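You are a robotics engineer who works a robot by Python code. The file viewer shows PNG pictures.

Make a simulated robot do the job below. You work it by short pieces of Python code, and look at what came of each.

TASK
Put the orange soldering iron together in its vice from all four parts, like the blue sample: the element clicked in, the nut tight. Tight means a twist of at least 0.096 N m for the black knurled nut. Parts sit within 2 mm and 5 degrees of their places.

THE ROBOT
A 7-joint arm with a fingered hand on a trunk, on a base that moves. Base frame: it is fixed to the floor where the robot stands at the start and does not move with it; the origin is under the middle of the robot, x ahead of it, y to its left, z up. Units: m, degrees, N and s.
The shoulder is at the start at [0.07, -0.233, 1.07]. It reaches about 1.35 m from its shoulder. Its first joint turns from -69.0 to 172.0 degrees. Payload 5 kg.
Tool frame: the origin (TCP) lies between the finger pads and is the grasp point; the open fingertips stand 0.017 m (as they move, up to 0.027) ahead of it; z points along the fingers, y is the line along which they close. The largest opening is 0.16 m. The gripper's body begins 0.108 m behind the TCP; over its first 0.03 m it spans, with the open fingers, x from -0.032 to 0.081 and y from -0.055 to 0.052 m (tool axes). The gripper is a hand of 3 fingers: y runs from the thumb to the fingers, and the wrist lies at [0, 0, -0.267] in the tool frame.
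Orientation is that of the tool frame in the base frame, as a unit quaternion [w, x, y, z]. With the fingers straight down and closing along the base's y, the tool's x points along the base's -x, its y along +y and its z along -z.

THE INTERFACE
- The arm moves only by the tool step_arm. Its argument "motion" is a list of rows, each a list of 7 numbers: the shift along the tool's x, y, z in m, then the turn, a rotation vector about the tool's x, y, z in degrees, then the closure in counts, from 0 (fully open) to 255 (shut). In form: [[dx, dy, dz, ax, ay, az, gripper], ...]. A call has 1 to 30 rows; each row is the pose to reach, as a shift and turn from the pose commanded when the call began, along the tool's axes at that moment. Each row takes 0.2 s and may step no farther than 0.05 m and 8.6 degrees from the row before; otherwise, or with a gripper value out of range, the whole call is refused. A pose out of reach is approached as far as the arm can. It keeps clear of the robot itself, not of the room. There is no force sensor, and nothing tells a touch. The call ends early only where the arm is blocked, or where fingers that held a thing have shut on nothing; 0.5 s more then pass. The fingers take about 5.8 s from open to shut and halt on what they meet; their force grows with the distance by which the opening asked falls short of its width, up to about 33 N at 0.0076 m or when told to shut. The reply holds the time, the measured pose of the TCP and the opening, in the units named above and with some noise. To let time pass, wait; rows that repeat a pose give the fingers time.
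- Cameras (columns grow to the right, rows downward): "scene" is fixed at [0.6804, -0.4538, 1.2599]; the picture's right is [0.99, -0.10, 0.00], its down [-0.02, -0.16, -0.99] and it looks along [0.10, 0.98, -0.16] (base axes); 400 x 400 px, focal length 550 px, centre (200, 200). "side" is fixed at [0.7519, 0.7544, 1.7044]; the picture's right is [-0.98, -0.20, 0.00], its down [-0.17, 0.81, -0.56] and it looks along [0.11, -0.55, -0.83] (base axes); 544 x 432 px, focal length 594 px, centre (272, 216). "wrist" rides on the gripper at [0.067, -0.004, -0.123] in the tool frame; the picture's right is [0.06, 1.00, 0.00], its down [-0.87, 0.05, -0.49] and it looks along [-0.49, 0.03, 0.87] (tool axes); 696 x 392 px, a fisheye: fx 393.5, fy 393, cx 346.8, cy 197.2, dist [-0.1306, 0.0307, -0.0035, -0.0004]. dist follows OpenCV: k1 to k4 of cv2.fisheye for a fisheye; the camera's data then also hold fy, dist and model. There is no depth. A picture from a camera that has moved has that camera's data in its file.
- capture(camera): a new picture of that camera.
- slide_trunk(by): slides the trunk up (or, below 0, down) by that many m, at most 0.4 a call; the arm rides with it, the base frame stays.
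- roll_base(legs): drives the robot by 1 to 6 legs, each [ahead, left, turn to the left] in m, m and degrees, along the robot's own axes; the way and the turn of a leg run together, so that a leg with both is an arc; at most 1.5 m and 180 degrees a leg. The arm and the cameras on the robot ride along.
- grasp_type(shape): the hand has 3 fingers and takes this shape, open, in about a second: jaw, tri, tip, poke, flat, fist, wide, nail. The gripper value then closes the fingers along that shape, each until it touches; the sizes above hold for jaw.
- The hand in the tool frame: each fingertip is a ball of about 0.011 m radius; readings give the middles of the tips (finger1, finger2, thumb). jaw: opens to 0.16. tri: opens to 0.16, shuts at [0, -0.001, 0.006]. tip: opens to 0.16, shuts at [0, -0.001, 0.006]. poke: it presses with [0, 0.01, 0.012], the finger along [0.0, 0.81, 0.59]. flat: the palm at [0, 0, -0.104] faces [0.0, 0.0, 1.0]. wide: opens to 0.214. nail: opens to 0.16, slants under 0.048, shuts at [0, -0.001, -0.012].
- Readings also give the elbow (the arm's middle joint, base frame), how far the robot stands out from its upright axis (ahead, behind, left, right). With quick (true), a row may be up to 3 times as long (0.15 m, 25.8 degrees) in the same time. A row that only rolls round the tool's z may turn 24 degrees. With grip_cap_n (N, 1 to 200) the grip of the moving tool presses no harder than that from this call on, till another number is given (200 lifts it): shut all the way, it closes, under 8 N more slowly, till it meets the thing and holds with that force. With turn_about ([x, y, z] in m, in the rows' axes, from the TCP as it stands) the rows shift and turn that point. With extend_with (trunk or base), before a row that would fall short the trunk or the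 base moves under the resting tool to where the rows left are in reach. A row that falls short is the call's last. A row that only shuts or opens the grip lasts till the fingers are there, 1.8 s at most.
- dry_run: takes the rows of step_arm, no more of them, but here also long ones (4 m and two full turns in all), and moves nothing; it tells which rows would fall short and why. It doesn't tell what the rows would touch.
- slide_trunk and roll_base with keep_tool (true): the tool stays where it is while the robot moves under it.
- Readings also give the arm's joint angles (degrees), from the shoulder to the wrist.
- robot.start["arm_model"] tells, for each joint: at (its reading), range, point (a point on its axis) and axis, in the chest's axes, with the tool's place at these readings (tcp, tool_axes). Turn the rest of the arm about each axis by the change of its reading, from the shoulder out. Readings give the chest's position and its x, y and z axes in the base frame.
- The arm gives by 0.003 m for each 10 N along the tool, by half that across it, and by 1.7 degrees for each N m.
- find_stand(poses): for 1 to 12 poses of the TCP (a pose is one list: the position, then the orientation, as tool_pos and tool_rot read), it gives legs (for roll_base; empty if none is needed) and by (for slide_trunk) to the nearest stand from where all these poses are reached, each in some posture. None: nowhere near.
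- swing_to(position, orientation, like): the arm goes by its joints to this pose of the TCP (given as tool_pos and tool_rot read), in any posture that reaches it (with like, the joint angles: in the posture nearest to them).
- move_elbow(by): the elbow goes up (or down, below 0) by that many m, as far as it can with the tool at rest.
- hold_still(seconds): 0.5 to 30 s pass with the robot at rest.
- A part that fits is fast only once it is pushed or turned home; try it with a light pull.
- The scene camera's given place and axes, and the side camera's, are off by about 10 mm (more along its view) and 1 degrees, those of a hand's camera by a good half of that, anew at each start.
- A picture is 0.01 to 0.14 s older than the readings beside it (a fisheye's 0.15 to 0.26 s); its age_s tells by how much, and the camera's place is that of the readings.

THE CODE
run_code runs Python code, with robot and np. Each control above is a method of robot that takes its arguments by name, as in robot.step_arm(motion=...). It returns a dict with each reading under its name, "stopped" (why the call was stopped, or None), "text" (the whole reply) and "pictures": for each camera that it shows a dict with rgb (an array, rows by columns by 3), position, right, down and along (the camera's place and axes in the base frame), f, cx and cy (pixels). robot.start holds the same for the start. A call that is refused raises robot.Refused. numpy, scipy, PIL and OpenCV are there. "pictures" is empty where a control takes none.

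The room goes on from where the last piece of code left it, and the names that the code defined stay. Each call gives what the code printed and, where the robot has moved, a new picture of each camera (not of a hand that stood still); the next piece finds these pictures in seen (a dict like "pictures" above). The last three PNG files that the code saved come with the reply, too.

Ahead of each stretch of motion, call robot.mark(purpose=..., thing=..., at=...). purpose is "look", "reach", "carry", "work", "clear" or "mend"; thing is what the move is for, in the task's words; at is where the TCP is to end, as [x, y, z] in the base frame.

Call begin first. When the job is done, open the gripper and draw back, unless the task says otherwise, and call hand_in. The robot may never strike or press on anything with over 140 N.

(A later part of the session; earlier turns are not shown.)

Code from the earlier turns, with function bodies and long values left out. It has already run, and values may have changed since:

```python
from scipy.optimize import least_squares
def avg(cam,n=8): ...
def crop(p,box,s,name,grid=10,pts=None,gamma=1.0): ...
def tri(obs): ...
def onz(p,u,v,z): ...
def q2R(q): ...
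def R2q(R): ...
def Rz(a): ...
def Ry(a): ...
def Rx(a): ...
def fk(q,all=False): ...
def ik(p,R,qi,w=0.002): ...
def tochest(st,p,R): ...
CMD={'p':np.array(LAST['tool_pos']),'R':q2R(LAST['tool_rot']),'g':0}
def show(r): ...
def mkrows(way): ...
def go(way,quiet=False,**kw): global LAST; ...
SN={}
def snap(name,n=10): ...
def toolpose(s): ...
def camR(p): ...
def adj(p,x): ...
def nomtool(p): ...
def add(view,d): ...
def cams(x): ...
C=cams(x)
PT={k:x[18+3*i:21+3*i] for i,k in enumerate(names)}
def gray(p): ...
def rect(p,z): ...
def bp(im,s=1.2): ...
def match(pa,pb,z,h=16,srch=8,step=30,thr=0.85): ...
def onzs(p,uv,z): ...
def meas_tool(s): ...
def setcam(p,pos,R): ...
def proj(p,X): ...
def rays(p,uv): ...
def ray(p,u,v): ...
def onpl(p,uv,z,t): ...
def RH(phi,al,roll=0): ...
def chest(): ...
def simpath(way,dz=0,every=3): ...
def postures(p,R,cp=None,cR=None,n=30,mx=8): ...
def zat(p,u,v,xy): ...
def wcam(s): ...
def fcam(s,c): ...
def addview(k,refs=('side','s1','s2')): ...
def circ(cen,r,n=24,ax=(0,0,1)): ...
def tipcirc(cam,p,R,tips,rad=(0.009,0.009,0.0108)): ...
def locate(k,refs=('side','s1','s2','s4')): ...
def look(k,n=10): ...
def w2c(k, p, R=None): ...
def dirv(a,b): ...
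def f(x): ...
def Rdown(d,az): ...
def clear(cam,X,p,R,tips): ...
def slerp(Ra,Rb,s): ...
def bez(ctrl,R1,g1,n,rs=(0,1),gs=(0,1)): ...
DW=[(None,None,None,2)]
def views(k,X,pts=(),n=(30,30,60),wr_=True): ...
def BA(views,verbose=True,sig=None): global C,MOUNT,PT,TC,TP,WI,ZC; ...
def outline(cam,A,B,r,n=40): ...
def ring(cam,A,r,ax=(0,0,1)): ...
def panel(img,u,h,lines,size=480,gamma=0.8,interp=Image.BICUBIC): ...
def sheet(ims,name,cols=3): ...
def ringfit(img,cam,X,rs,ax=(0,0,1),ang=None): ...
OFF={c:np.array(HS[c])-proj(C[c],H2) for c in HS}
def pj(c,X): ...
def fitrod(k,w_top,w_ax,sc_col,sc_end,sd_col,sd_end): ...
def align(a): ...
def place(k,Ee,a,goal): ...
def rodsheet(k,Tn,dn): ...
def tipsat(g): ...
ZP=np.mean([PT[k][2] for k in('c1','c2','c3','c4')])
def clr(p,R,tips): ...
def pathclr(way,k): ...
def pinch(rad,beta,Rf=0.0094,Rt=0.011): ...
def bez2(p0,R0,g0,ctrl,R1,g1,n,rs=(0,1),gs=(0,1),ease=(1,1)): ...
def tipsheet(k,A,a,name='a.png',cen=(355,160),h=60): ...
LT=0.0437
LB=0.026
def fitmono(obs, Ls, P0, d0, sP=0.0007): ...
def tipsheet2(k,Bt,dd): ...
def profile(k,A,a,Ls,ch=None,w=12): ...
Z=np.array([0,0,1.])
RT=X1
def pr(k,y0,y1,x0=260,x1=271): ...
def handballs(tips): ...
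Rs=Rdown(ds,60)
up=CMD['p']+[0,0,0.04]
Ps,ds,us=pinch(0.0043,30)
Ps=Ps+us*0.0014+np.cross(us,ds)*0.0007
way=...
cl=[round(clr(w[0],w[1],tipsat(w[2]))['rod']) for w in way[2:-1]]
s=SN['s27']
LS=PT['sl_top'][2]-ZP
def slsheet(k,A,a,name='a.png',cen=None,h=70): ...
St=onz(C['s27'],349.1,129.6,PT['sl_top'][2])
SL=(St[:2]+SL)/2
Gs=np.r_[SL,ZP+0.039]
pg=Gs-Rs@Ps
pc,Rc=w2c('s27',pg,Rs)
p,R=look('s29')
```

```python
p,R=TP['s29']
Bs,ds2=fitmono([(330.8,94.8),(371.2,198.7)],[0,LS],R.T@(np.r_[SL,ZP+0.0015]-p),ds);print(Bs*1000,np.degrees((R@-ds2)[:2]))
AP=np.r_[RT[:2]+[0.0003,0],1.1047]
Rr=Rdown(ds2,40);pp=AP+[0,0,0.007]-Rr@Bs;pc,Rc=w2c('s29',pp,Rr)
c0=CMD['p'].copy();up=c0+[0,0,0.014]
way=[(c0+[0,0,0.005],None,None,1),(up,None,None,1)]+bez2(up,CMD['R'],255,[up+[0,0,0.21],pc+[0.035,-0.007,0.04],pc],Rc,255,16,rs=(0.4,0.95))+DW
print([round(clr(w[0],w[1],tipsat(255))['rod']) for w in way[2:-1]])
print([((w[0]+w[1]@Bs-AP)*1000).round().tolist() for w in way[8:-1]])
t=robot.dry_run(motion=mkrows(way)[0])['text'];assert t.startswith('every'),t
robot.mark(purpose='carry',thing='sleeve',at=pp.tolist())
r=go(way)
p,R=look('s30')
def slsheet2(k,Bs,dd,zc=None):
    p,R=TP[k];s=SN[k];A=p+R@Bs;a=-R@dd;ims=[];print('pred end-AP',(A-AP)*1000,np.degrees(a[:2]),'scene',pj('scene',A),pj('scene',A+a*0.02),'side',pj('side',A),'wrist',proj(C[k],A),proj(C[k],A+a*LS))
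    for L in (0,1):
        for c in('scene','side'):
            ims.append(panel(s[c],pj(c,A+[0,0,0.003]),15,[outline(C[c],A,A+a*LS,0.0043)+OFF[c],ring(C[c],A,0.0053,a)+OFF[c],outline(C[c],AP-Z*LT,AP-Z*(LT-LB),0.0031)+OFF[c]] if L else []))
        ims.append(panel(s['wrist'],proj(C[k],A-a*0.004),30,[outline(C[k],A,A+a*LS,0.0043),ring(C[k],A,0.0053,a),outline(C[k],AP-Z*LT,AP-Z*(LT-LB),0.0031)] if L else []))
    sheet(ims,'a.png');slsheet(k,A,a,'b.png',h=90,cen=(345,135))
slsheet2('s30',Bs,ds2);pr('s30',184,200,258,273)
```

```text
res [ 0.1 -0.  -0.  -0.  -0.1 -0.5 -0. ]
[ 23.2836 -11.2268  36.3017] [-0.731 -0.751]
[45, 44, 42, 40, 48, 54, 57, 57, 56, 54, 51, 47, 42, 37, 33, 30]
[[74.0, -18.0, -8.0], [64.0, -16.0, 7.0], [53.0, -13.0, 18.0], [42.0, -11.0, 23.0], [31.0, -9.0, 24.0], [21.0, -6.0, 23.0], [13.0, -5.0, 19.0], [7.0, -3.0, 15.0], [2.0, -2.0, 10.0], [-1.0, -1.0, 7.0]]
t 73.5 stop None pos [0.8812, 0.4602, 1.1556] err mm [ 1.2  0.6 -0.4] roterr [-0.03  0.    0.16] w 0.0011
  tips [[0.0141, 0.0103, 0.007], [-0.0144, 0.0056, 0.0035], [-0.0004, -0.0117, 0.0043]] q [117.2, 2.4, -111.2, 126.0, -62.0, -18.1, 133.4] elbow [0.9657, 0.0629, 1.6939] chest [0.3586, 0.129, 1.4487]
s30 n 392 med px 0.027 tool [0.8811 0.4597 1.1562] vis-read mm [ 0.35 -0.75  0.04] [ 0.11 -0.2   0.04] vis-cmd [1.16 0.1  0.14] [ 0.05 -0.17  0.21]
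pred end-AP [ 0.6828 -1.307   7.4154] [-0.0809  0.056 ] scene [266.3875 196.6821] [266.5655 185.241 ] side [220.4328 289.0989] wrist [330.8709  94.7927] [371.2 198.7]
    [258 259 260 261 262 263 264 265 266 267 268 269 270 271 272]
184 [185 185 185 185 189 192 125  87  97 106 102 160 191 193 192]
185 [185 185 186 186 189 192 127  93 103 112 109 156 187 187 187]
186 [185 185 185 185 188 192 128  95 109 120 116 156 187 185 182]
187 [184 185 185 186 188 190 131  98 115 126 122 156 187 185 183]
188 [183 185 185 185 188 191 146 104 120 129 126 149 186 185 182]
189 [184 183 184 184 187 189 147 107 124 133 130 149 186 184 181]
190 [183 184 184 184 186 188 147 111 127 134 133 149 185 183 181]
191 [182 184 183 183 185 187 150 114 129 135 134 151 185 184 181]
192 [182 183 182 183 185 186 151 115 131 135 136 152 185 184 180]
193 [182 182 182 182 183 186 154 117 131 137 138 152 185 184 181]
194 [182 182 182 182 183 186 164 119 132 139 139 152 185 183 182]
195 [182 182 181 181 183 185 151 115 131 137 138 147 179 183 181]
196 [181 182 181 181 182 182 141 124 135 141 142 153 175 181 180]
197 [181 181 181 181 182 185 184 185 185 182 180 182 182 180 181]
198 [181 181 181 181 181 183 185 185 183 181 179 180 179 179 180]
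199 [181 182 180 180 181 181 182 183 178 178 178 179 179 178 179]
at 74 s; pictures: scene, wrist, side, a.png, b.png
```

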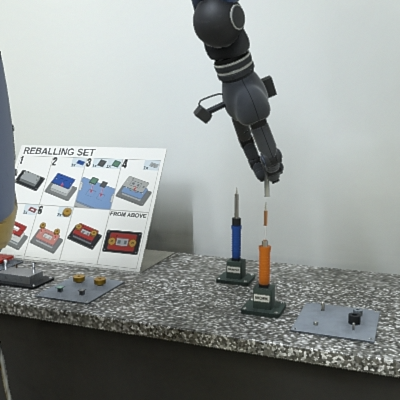

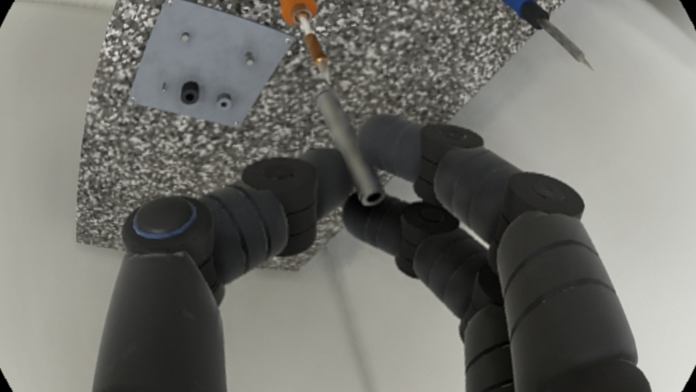

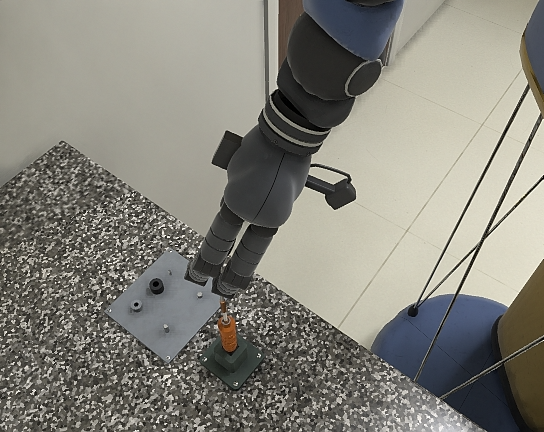

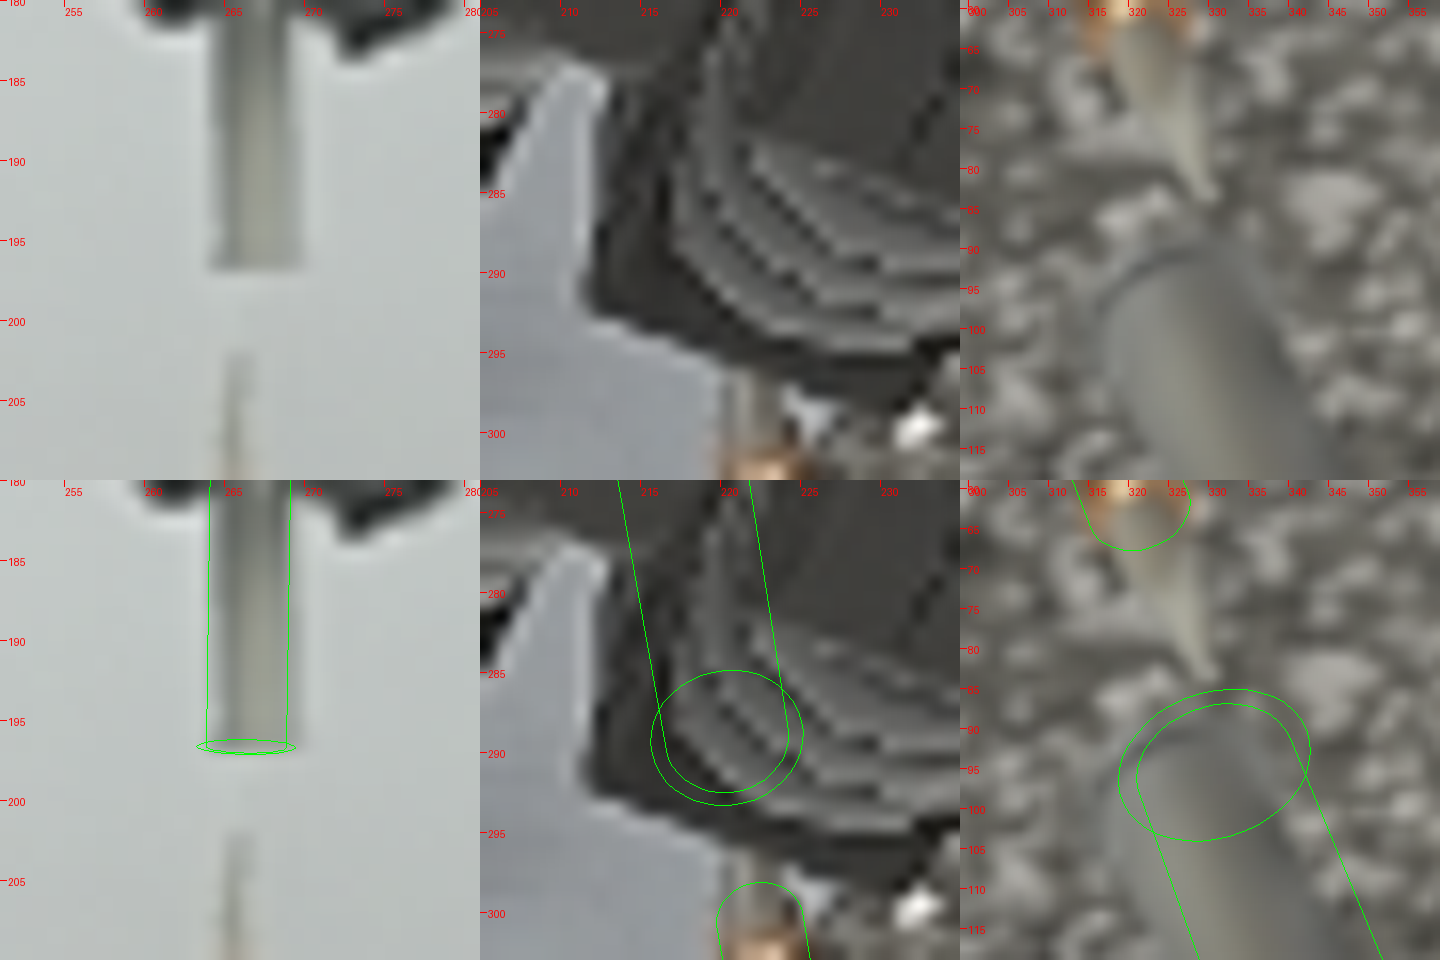

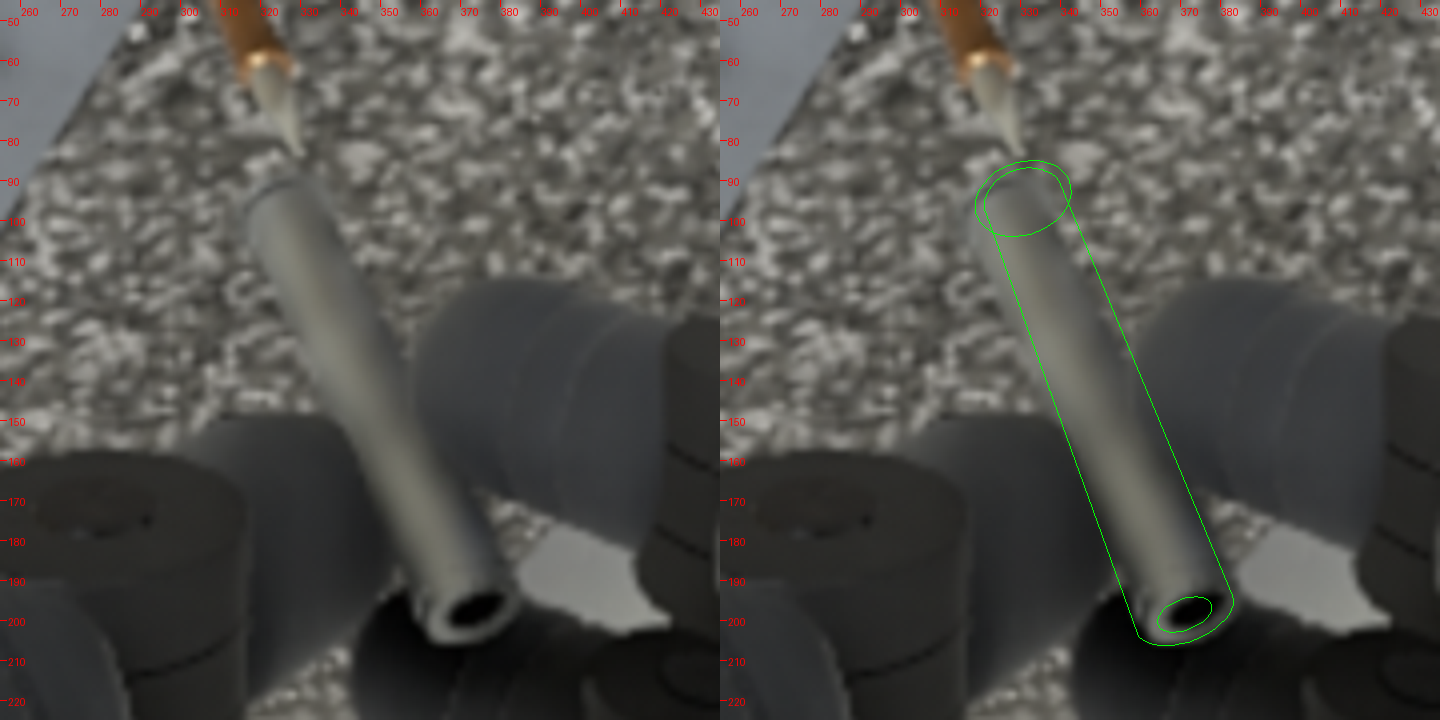

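```python
def fitax(k,obs,X0):
    # obs: (cam,L,uv,sigma) ; cam 'u' = scene column only at given row
    def f(x):
        a=dirv(*x[3:5]);res=[]
        for c,L,uv,sg in obs:
            if c=='u':
                P=proj(C['scene'],np.array([x[:3],x[:3]+a*0.02]));res.append([(P[0,0]+(P[1,0]-P[0,0])*(uv[1]-P[0,1])/(P[1,1]-P[0,1])-uv[0])/sg])
            else: res.append((proj(C[k if c=='wrist' else c],x[:3]+a*L)-uv)/sg)
        return np.concatenate(res)
    so=least_squares(f,np.r_[X0,0,0],x_scale='jac');print('tilt',np.degrees(so.x[3:5]),'res',so.fun.round(1));return so.x[:3],dirv(*so.x[3:5])
SH,e=tri([(C['scene'],265.65,210.8),(C['s30'],321.1,62.2)]);print('shoulder',SH,e)
AP2,e=tri([(C['scene'],265.8,200.9),(C['s30'],330,82.7)]);print('apex',AP2,e)
A,a=fitax('s30',[('wrist',0,(327.5,98.5),0.8),('wrist',LS,(374,197),0.5),('scene',0,(267.2,196.65),0.12),('u',0,(266.85,185.5),0.1)],AP)
print((A-SH)*1000)
p,R=TP['s30'];Bs=R.T@(A-p);ds2=-R.T@a
slsheet2('s30',Bs,ds2)
```

```text
shoulder [0.8741 0.4618 1.087 ] [array([-0.2,  0.1]), array([-0. ,  0.7])]
apex [0.8741 0.4621 1.1044] [array([-0.2,  0.1]), array([-0. ,  0.8])]
tilt [-2.7887  2.1282] res [ 0.  -0.3  0.   0.2  0.4  0.1 -0.3]
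[ 2.1708 -2.4785 25.4789]
pred end-AP [ 2.3161 -2.6441  7.7329] [-2.7835  2.1242] scene [267.4766 196.6053] [267.0342 185.1222] side [219.2964 287.6581] wrist [327.5337  98.293 ] [374.0015 197.0841]
at 74 s; pictures: a.png, b.png
```

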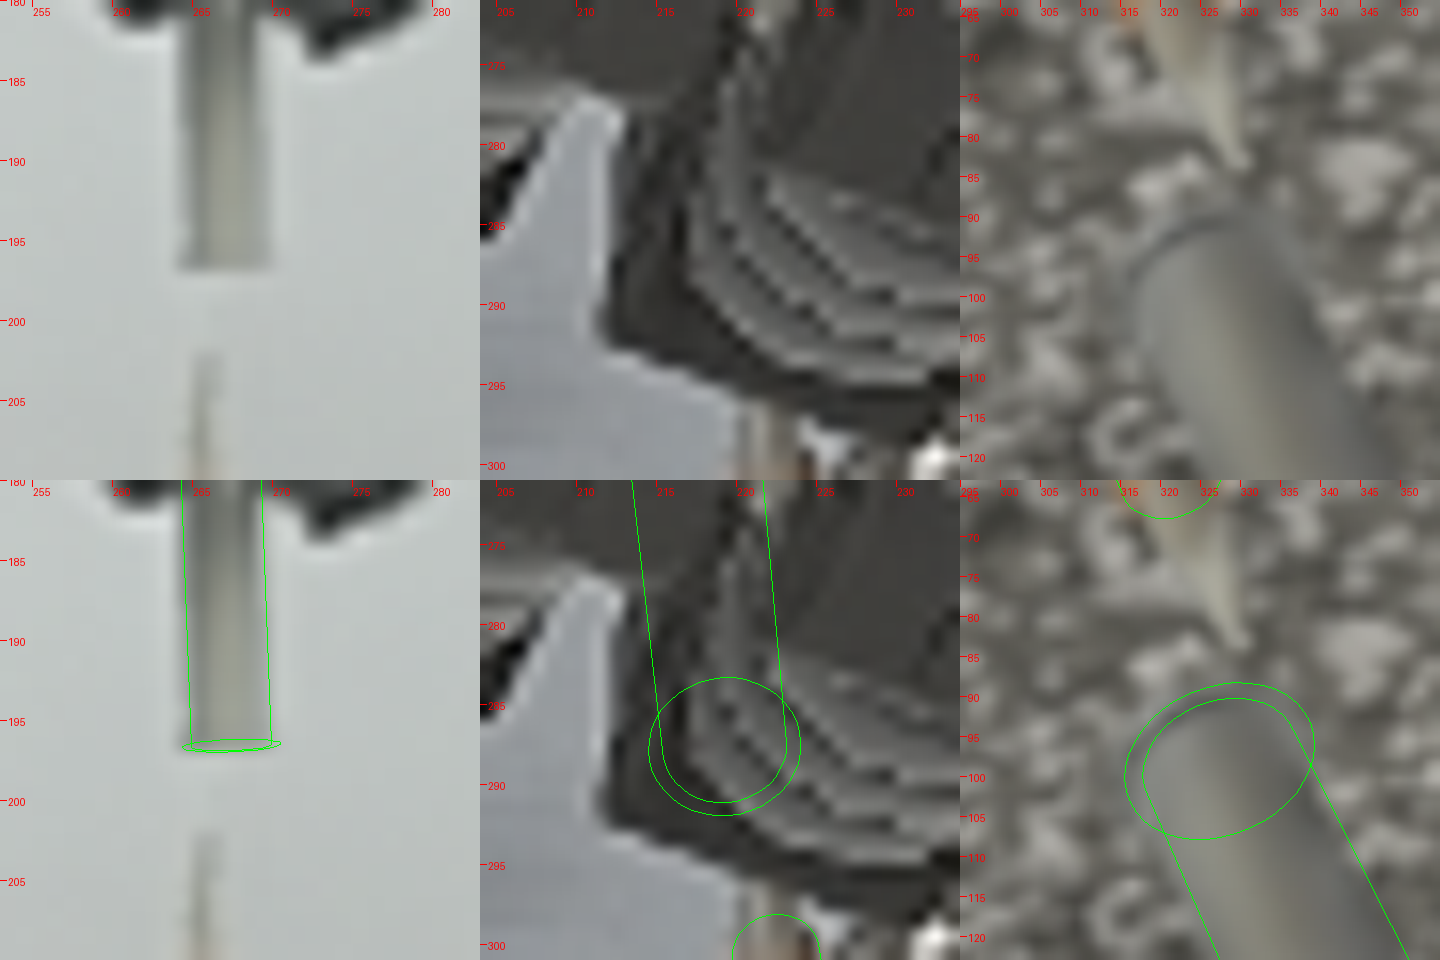

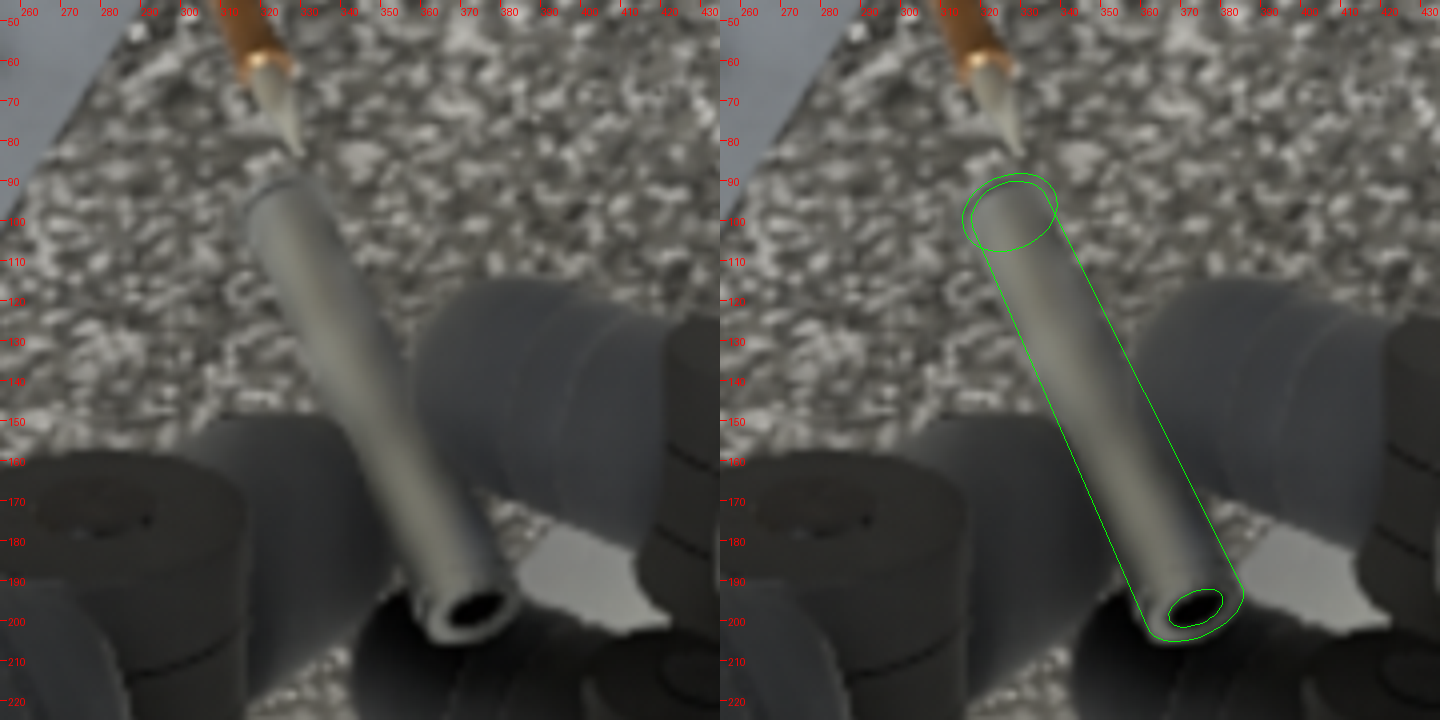

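```python
AP=np.r_[SH[:2],1.1046]
pc,Rc=place('s30',A,a,AP+[0,0,0.003])
robot.mark(purpose='carry',thing='sleeve',at=(pc+[0,0,-0.017]).tolist())
r=go([(pc,Rc,None,3),(pc+[0,0,-0.017],None,None,4)]+DW)
p,R=look('s31');slsheet2('s31',Bs,ds2);pr('s31',196,218,258,273)
A=p+R@Bs;a=-R@ds2
print('tip',profile('s31',SH,Z,np.arange(-0.02,-0.006,0.0005),(1,0,-1)))
```

```text
t 75.4 stop None pos [0.8817, 0.4618, 1.1345] err mm [1.8 1.3 0.6] roterr [-0.2  -0.25  0.15] w 0.0011
  tips [[0.0141, 0.0103, 0.007], [-0.0144, 0.0056, 0.0035], [-0.0004, -0.0117, 0.0043]] q [114.1, 4.3, -111.8, 125.9, -59.5, -20.3, 131.5] elbow [0.9815, 0.0479, 1.6689] chest [0.3587, 0.129, 1.4487]
s31 n 334 med px 0.033 tool [0.8806 0.4614 1.1342] vis-read mm [-0.29 -0.97  0.09] [ 0.1  -0.09  0.02] vis-cmd [0.69 0.93 0.32] [-0.04 -0.25  0.19]
pred end-AP [ -0.4103   0.7621 -13.8346] [-0.0841  0.0897] scene [265.4238 208.6276] [265.5958 197.2877] side [222.3215 299.565 ] wrist [327.5337  98.293 ] [374.0015 197.0841]
    [258 259 260 261 262 263 264 265 266 267 268 269 270 271 272]
196 [179 180 180 185 191  95  90  97 104 112 177 186 152  93 111]
197 [180 179 180 184 188  99  93  98 110 119 171 182 181 185 183]
198 [179 180 179 185 188 102  96  99 116 124 170 180 178 180 179]
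199 [179 179 179 183 188 105  98  99 120 129 171 179 175 175 175]
200 [179 179 178 183 186 105  97  98 122 134 173 177 175 174 174]
201 [179 178 178 181 174 103  97  97 125 138 177 177 175 174 175]
202 [179 178 179 182 173 102  95  98 126 139 176 176 174 174 175]
203 [178 178 178 181 171 102  96 100 127 141 177 176 174 174 174]
204 [177 177 178 181 171 103  97 104 129 142 178 177 173 174 174]
205 [176 177 177 180 171 104 100 107 129 142 175 176 174 173 173]
206 [175 176 177 180 170 106 102 109 128 141 175 177 174 174 173]
207 [174 175 177 179 156 103 101 110 127 139 170 175 173 173 173]
208 [175 176 177 176 135 108 109 116 130 141 164 174 173 173 172]
209 [175 176 176 179 176 170 157 147 157 170 174 174 173 173 173]
210 [176 176 174 176 180 180 145 144 145 166 176 174 173 173 173]
211 [174 175 174 174 179 168  96  95 104 138 172 173 173 172 172]
212 [175 174 175 175 178 168  89  84 100 140 174 174 172 172 173]
213 [175 174 175 176 179 169  90  86 102 143 175 174 172 171 172]
214 [174 175 175 175 180 169  91  85 102 144 173 174 172 171 171]
215 [174 174 174 175 178 168  92  85 103 146 174 173 172 172 172]
216 [175 174 174 174 179 168  93  86 104 147 173 173 172 171 171]
217 [173 173 174 173 177 167  93  83 105 152 173 172 171 171 171]
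tip (np.float64(0.06), np.float64(5.92))
at 75 s; pictures: scene, wrist, side, a.png, b.png
```

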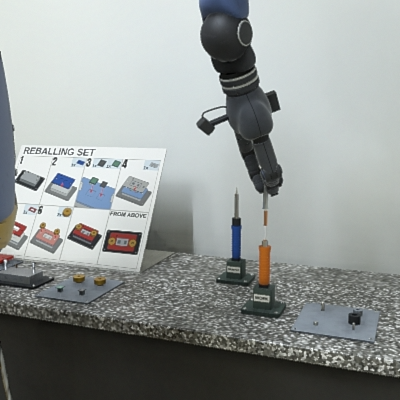

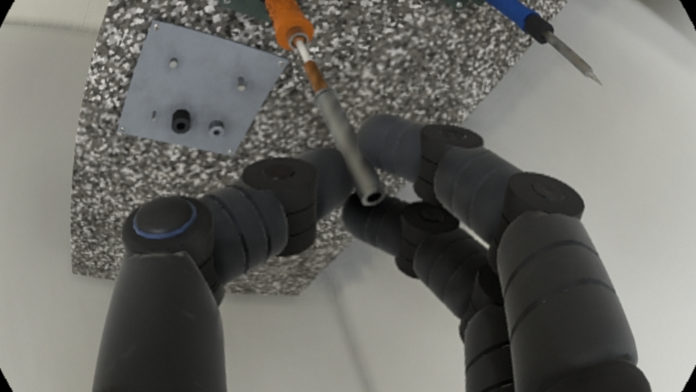

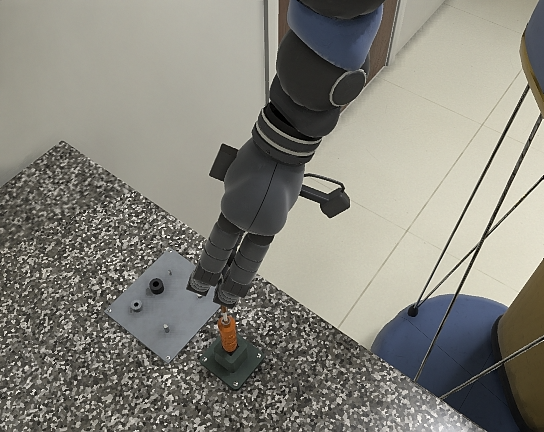

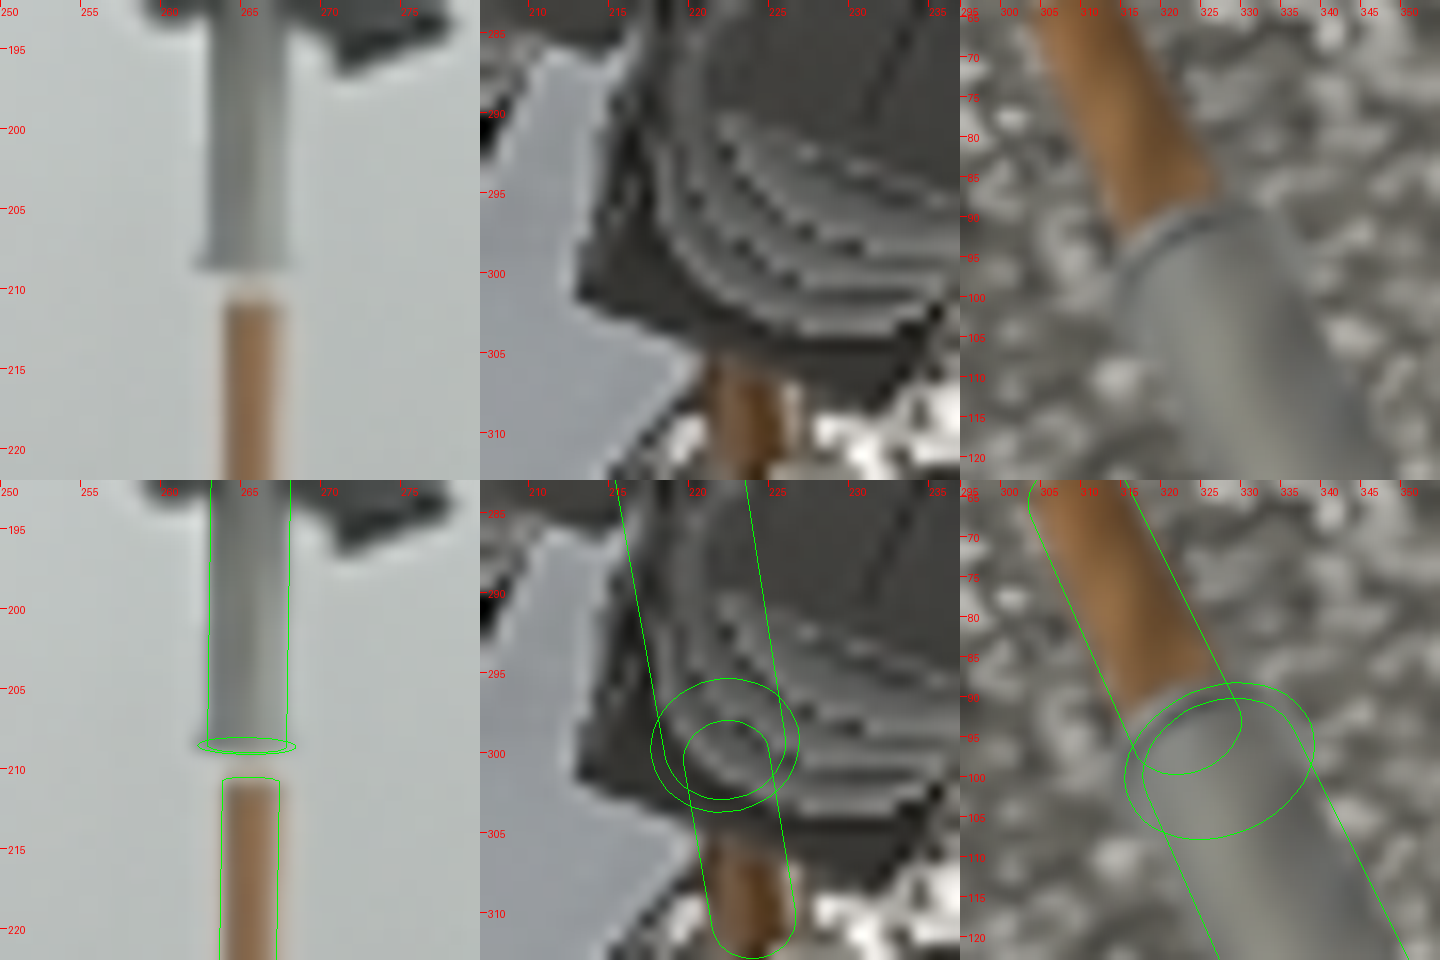

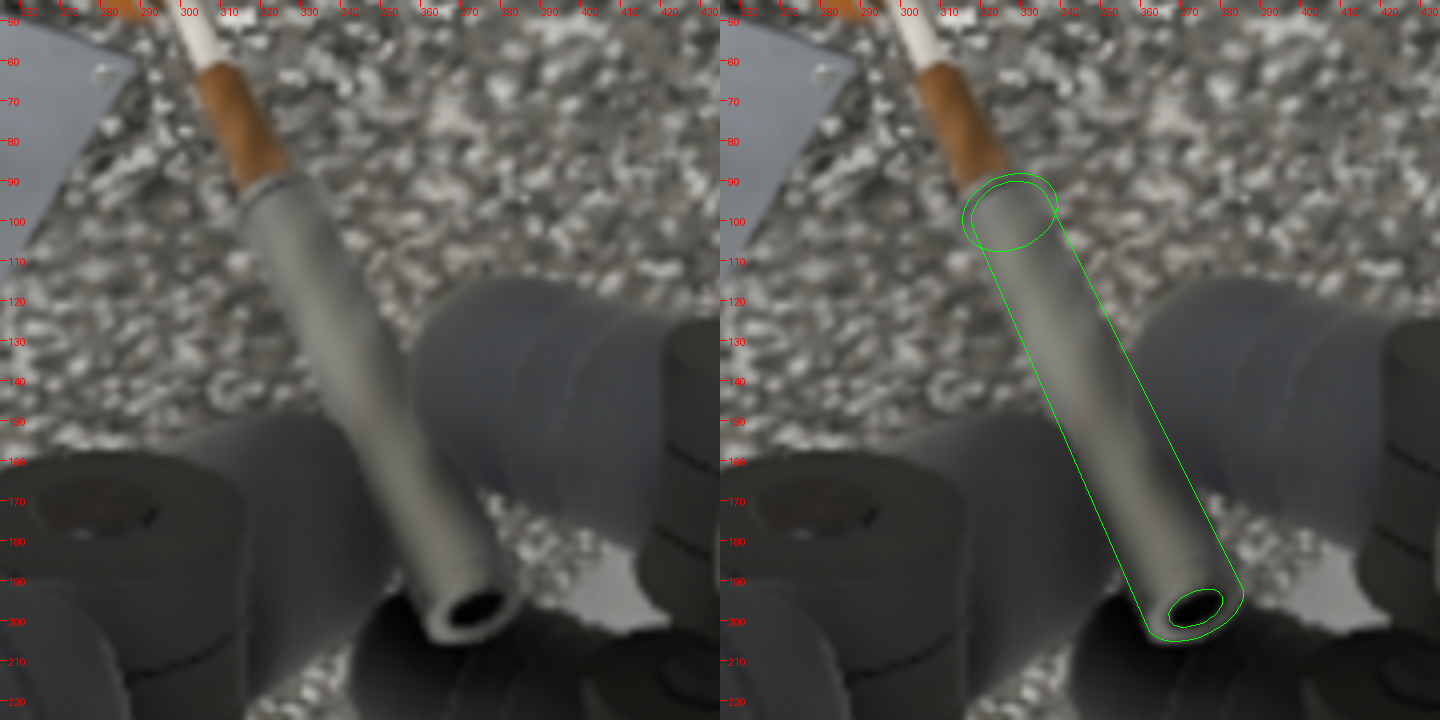

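```python
c0=CMD['p'].copy()
robot.mark(purpose='carry',thing='sleeve',at=(c0+[0,0,-0.0075]).tolist())
r=go([(c0+[0.0004,-0.00035,-0.0015],None,None,1),(c0+[0.0004,-0.00035,-0.0075],None,None,4)]+DW)
p,R=look('s32');slsheet2('s32',Bs,ds2);pr('s32',206,220,258,273)
```

```text
t 77.2 stop None pos [0.8825, 0.4624, 1.1259] err mm [ 2.2  2.3 -0.5] roterr [-0.18 -0.12  0.06] w 0.0011
  tips [[0.0141, 0.0103, 0.007], [-0.0144, 0.0056, 0.0035], [-0.0004, -0.0117, 0.0043]] q [113.7, 4.0, -112.6, 125.7, -58.9, -21.0, 131.3] elbow [0.9835, 0.0504, 1.6631] chest [0.3587, 0.1291, 1.4483]
s32 n 325 med px 0.034 tool [0.8808 0.4607 1.1258] vis-read mm [-0.95 -1.33 -0.3 ] [ 0.13 -0.09  0.08] vis-cmd [ 0.45  0.59 -0.59] [-0.06 -0.22  0.18]
pred end-AP [ -0.2672   0.0622 -22.2413] [-0.054   0.1099] scene [265.504  213.4426] [265.6814 202.1259] side [222.9229 302.3564] wrist [327.5337  98.293 ] [374.0015 197.0841]
    [258 259 260 261 262 263 264 265 266 267 268 269 270 271 272]
206 [176 176 175 177 179 120 105 113 109 118 157 175 174 173 174]
207 [177 175 174 177 179 119 104 114 113 119 157 174 173 172 173]
208 [175 176 175 177 179 118 105 117 117 121 157 174 172 172 173]
209 [175 174 175 178 179 116 108 120 120 122 159 174 172 171 172]
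210 [175 175 175 178 181 114 110 121 122 126 165 174 172 171 172]
211 [175 175 174 177 177 107 111 122 124 134 167 173 172 171 172]
212 [175 175 174 176 164 108 113 123 126 137 161 172 171 172 172]
213 [174 174 174 173 142  97 110 123 127 134 154 170 171 171 171]
214 [174 174 173 174 177 164 106 102 115 147 170 172 171 172 171]
215 [174 174 173 173 178 166  97  91 109 156 173 172 172 170 171]
216 [174 174 173 174 177 157  93  90 111 159 173 172 171 171 172]
217 [173 174 174 174 176 153  90  89 112 164 172 171 171 171 171]
218 [173 174 174 174 177 152  87  86 112 164 172 172 172 170 170]
219 [173 174 174 175 177 151  84  84 113 164 172 172 172 170 170]
at 77 s; pictures: scene, wrist, side, a.png, b.png
```

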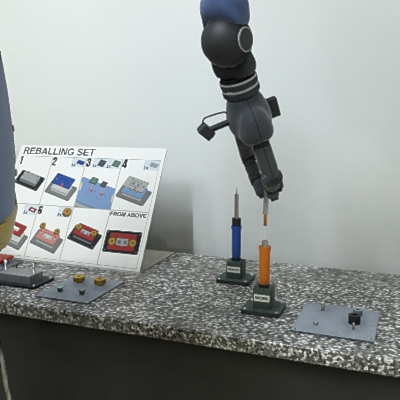

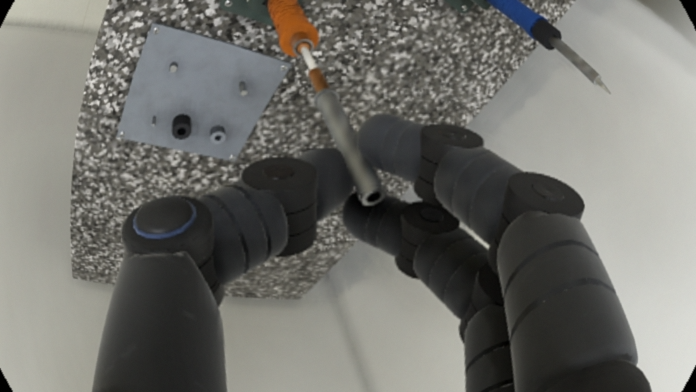

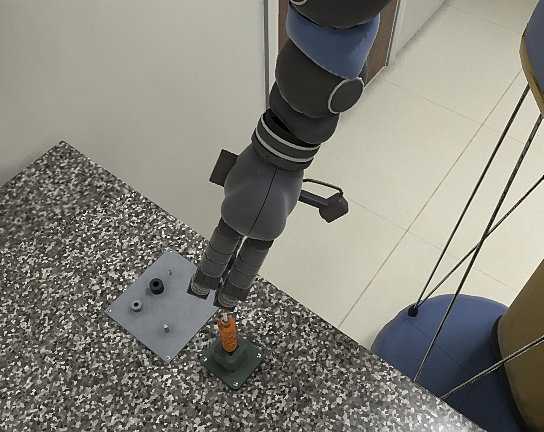

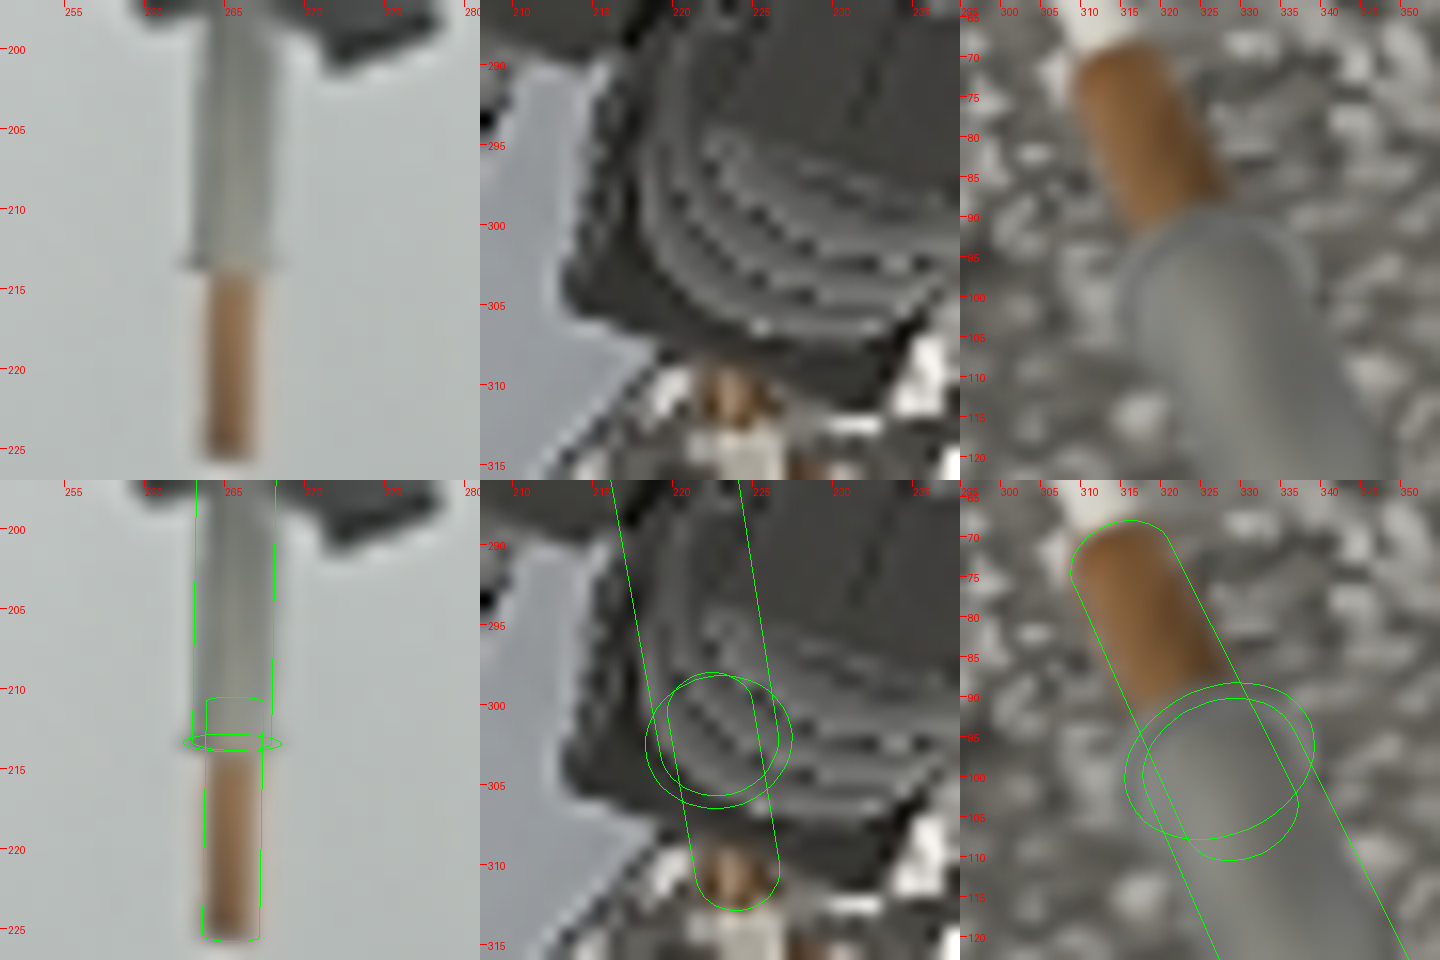

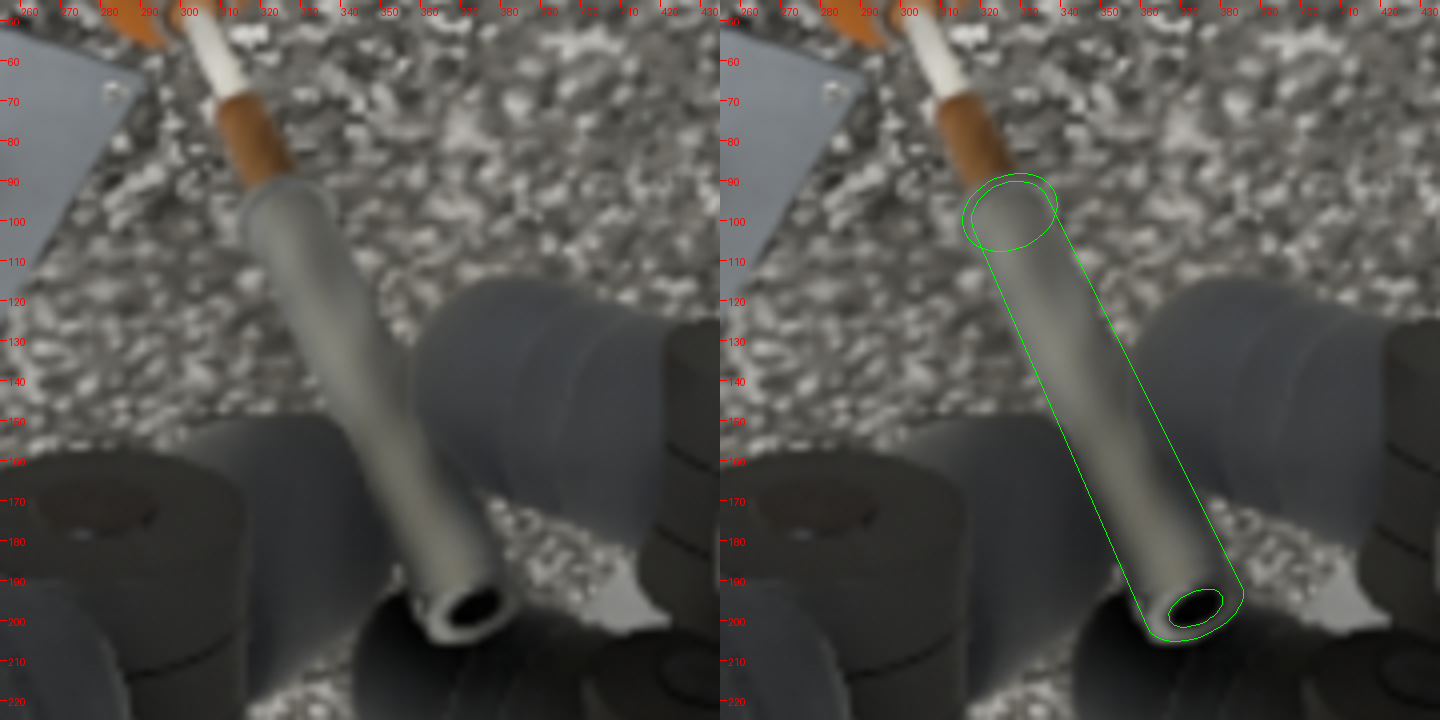

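```python
c0=CMD['p'].copy()
robot.mark(purpose='carry',thing='sleeve',at=(c0+[0,0,-0.0455]).tolist())
r=go([(c0+[0,0.0001,-0.005],None,None,1),(c0+[0,0.0002,-0.04],None,None,5),(c0+[0,0.0002,-0.0455],None,None,2)]+DW)
p,R=look('s33');slsheet2('s33',Bs,ds2);pr('s33',232,246,258,273)
```

```text
t 79.3 stop None pos [0.8815, 0.4613, 1.08] err mm [ 1.2  1.  -0.9] roterr [-0.07 -0.12  0.08] w 0.0005
  tips [[0.0141, 0.0103, 0.007], [-0.015, 0.0046, 0.0047], [-0.0004, -0.0117, 0.0043]] q [110.1, 2.9, -115.5, 124.6, -57.6, -25.2, 130.3] elbow [0.9926, 0.0641, 1.6278] chest [0.3588, 0.1294, 1.4489]
s33 n 303 med px 0.044 tool [0.8817 0.4617 1.0808] vis-read mm [ 0.02 -0.58  0.64] [ 0.08 -0.09  0.08] vis-cmd [ 1.38  1.37 -0.11] [-0.06 -0.22  0.18]
pred end-AP [  0.6658   1.0428 -67.2562] [-0.0571  0.1035] scene [265.4879 238.4926] [265.6637 227.3556] side [224.8366 319.8132] wrist [327.5337  98.293 ] [374.0015 197.0841]
    [258 259 260 261 262 263 264 265 266 267 268 269 270 271 272]
232 [169 169 169 173 177  98  93  95 122 128 169 170 167 165 165]
233 [168 170 170 173 178  98  92  94 123 130 169 169 165 165 164]
234 [168 170 171 174 176  97  89  94 123 131 168 168 164 165 164]
235 [168 171 171 173 166  97  90  97 127 133 169 170 164 164 164]
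236 [168 172 172 174 164 100  88  99 129 133 169 169 165 164 165]
237 [167 171 173 173 150 100  88 100 128 132 168 168 166 164 165]
238 [167 170 171 170 127  97  89 105 132 132 151 166 167 164 163]
239 [167 170 171 174 162 134 101 108 130 144 161 167 164 163 163]
240 [166 168 169 173 155 124  99  97  99 118 162 166 164 164 163]
241 [166 166 169 170 112 110 100 108 118 116 159 167 165 163 162]
242 [166 167 169 170  97  97  99 113 127 117 158 167 163 163 162]
243 [165 169 171 163  90  93  99 111 122 115 159 168 163 162 163]
244 [166 167 171 160  88  94 101 109 120 114 158 166 167 164 163]
245 [164 135 114 107  76  93 102 110 122  98 105 125 155 165 166]
at 79 s; pictures: scene, wrist, side, a.png, b.png
```

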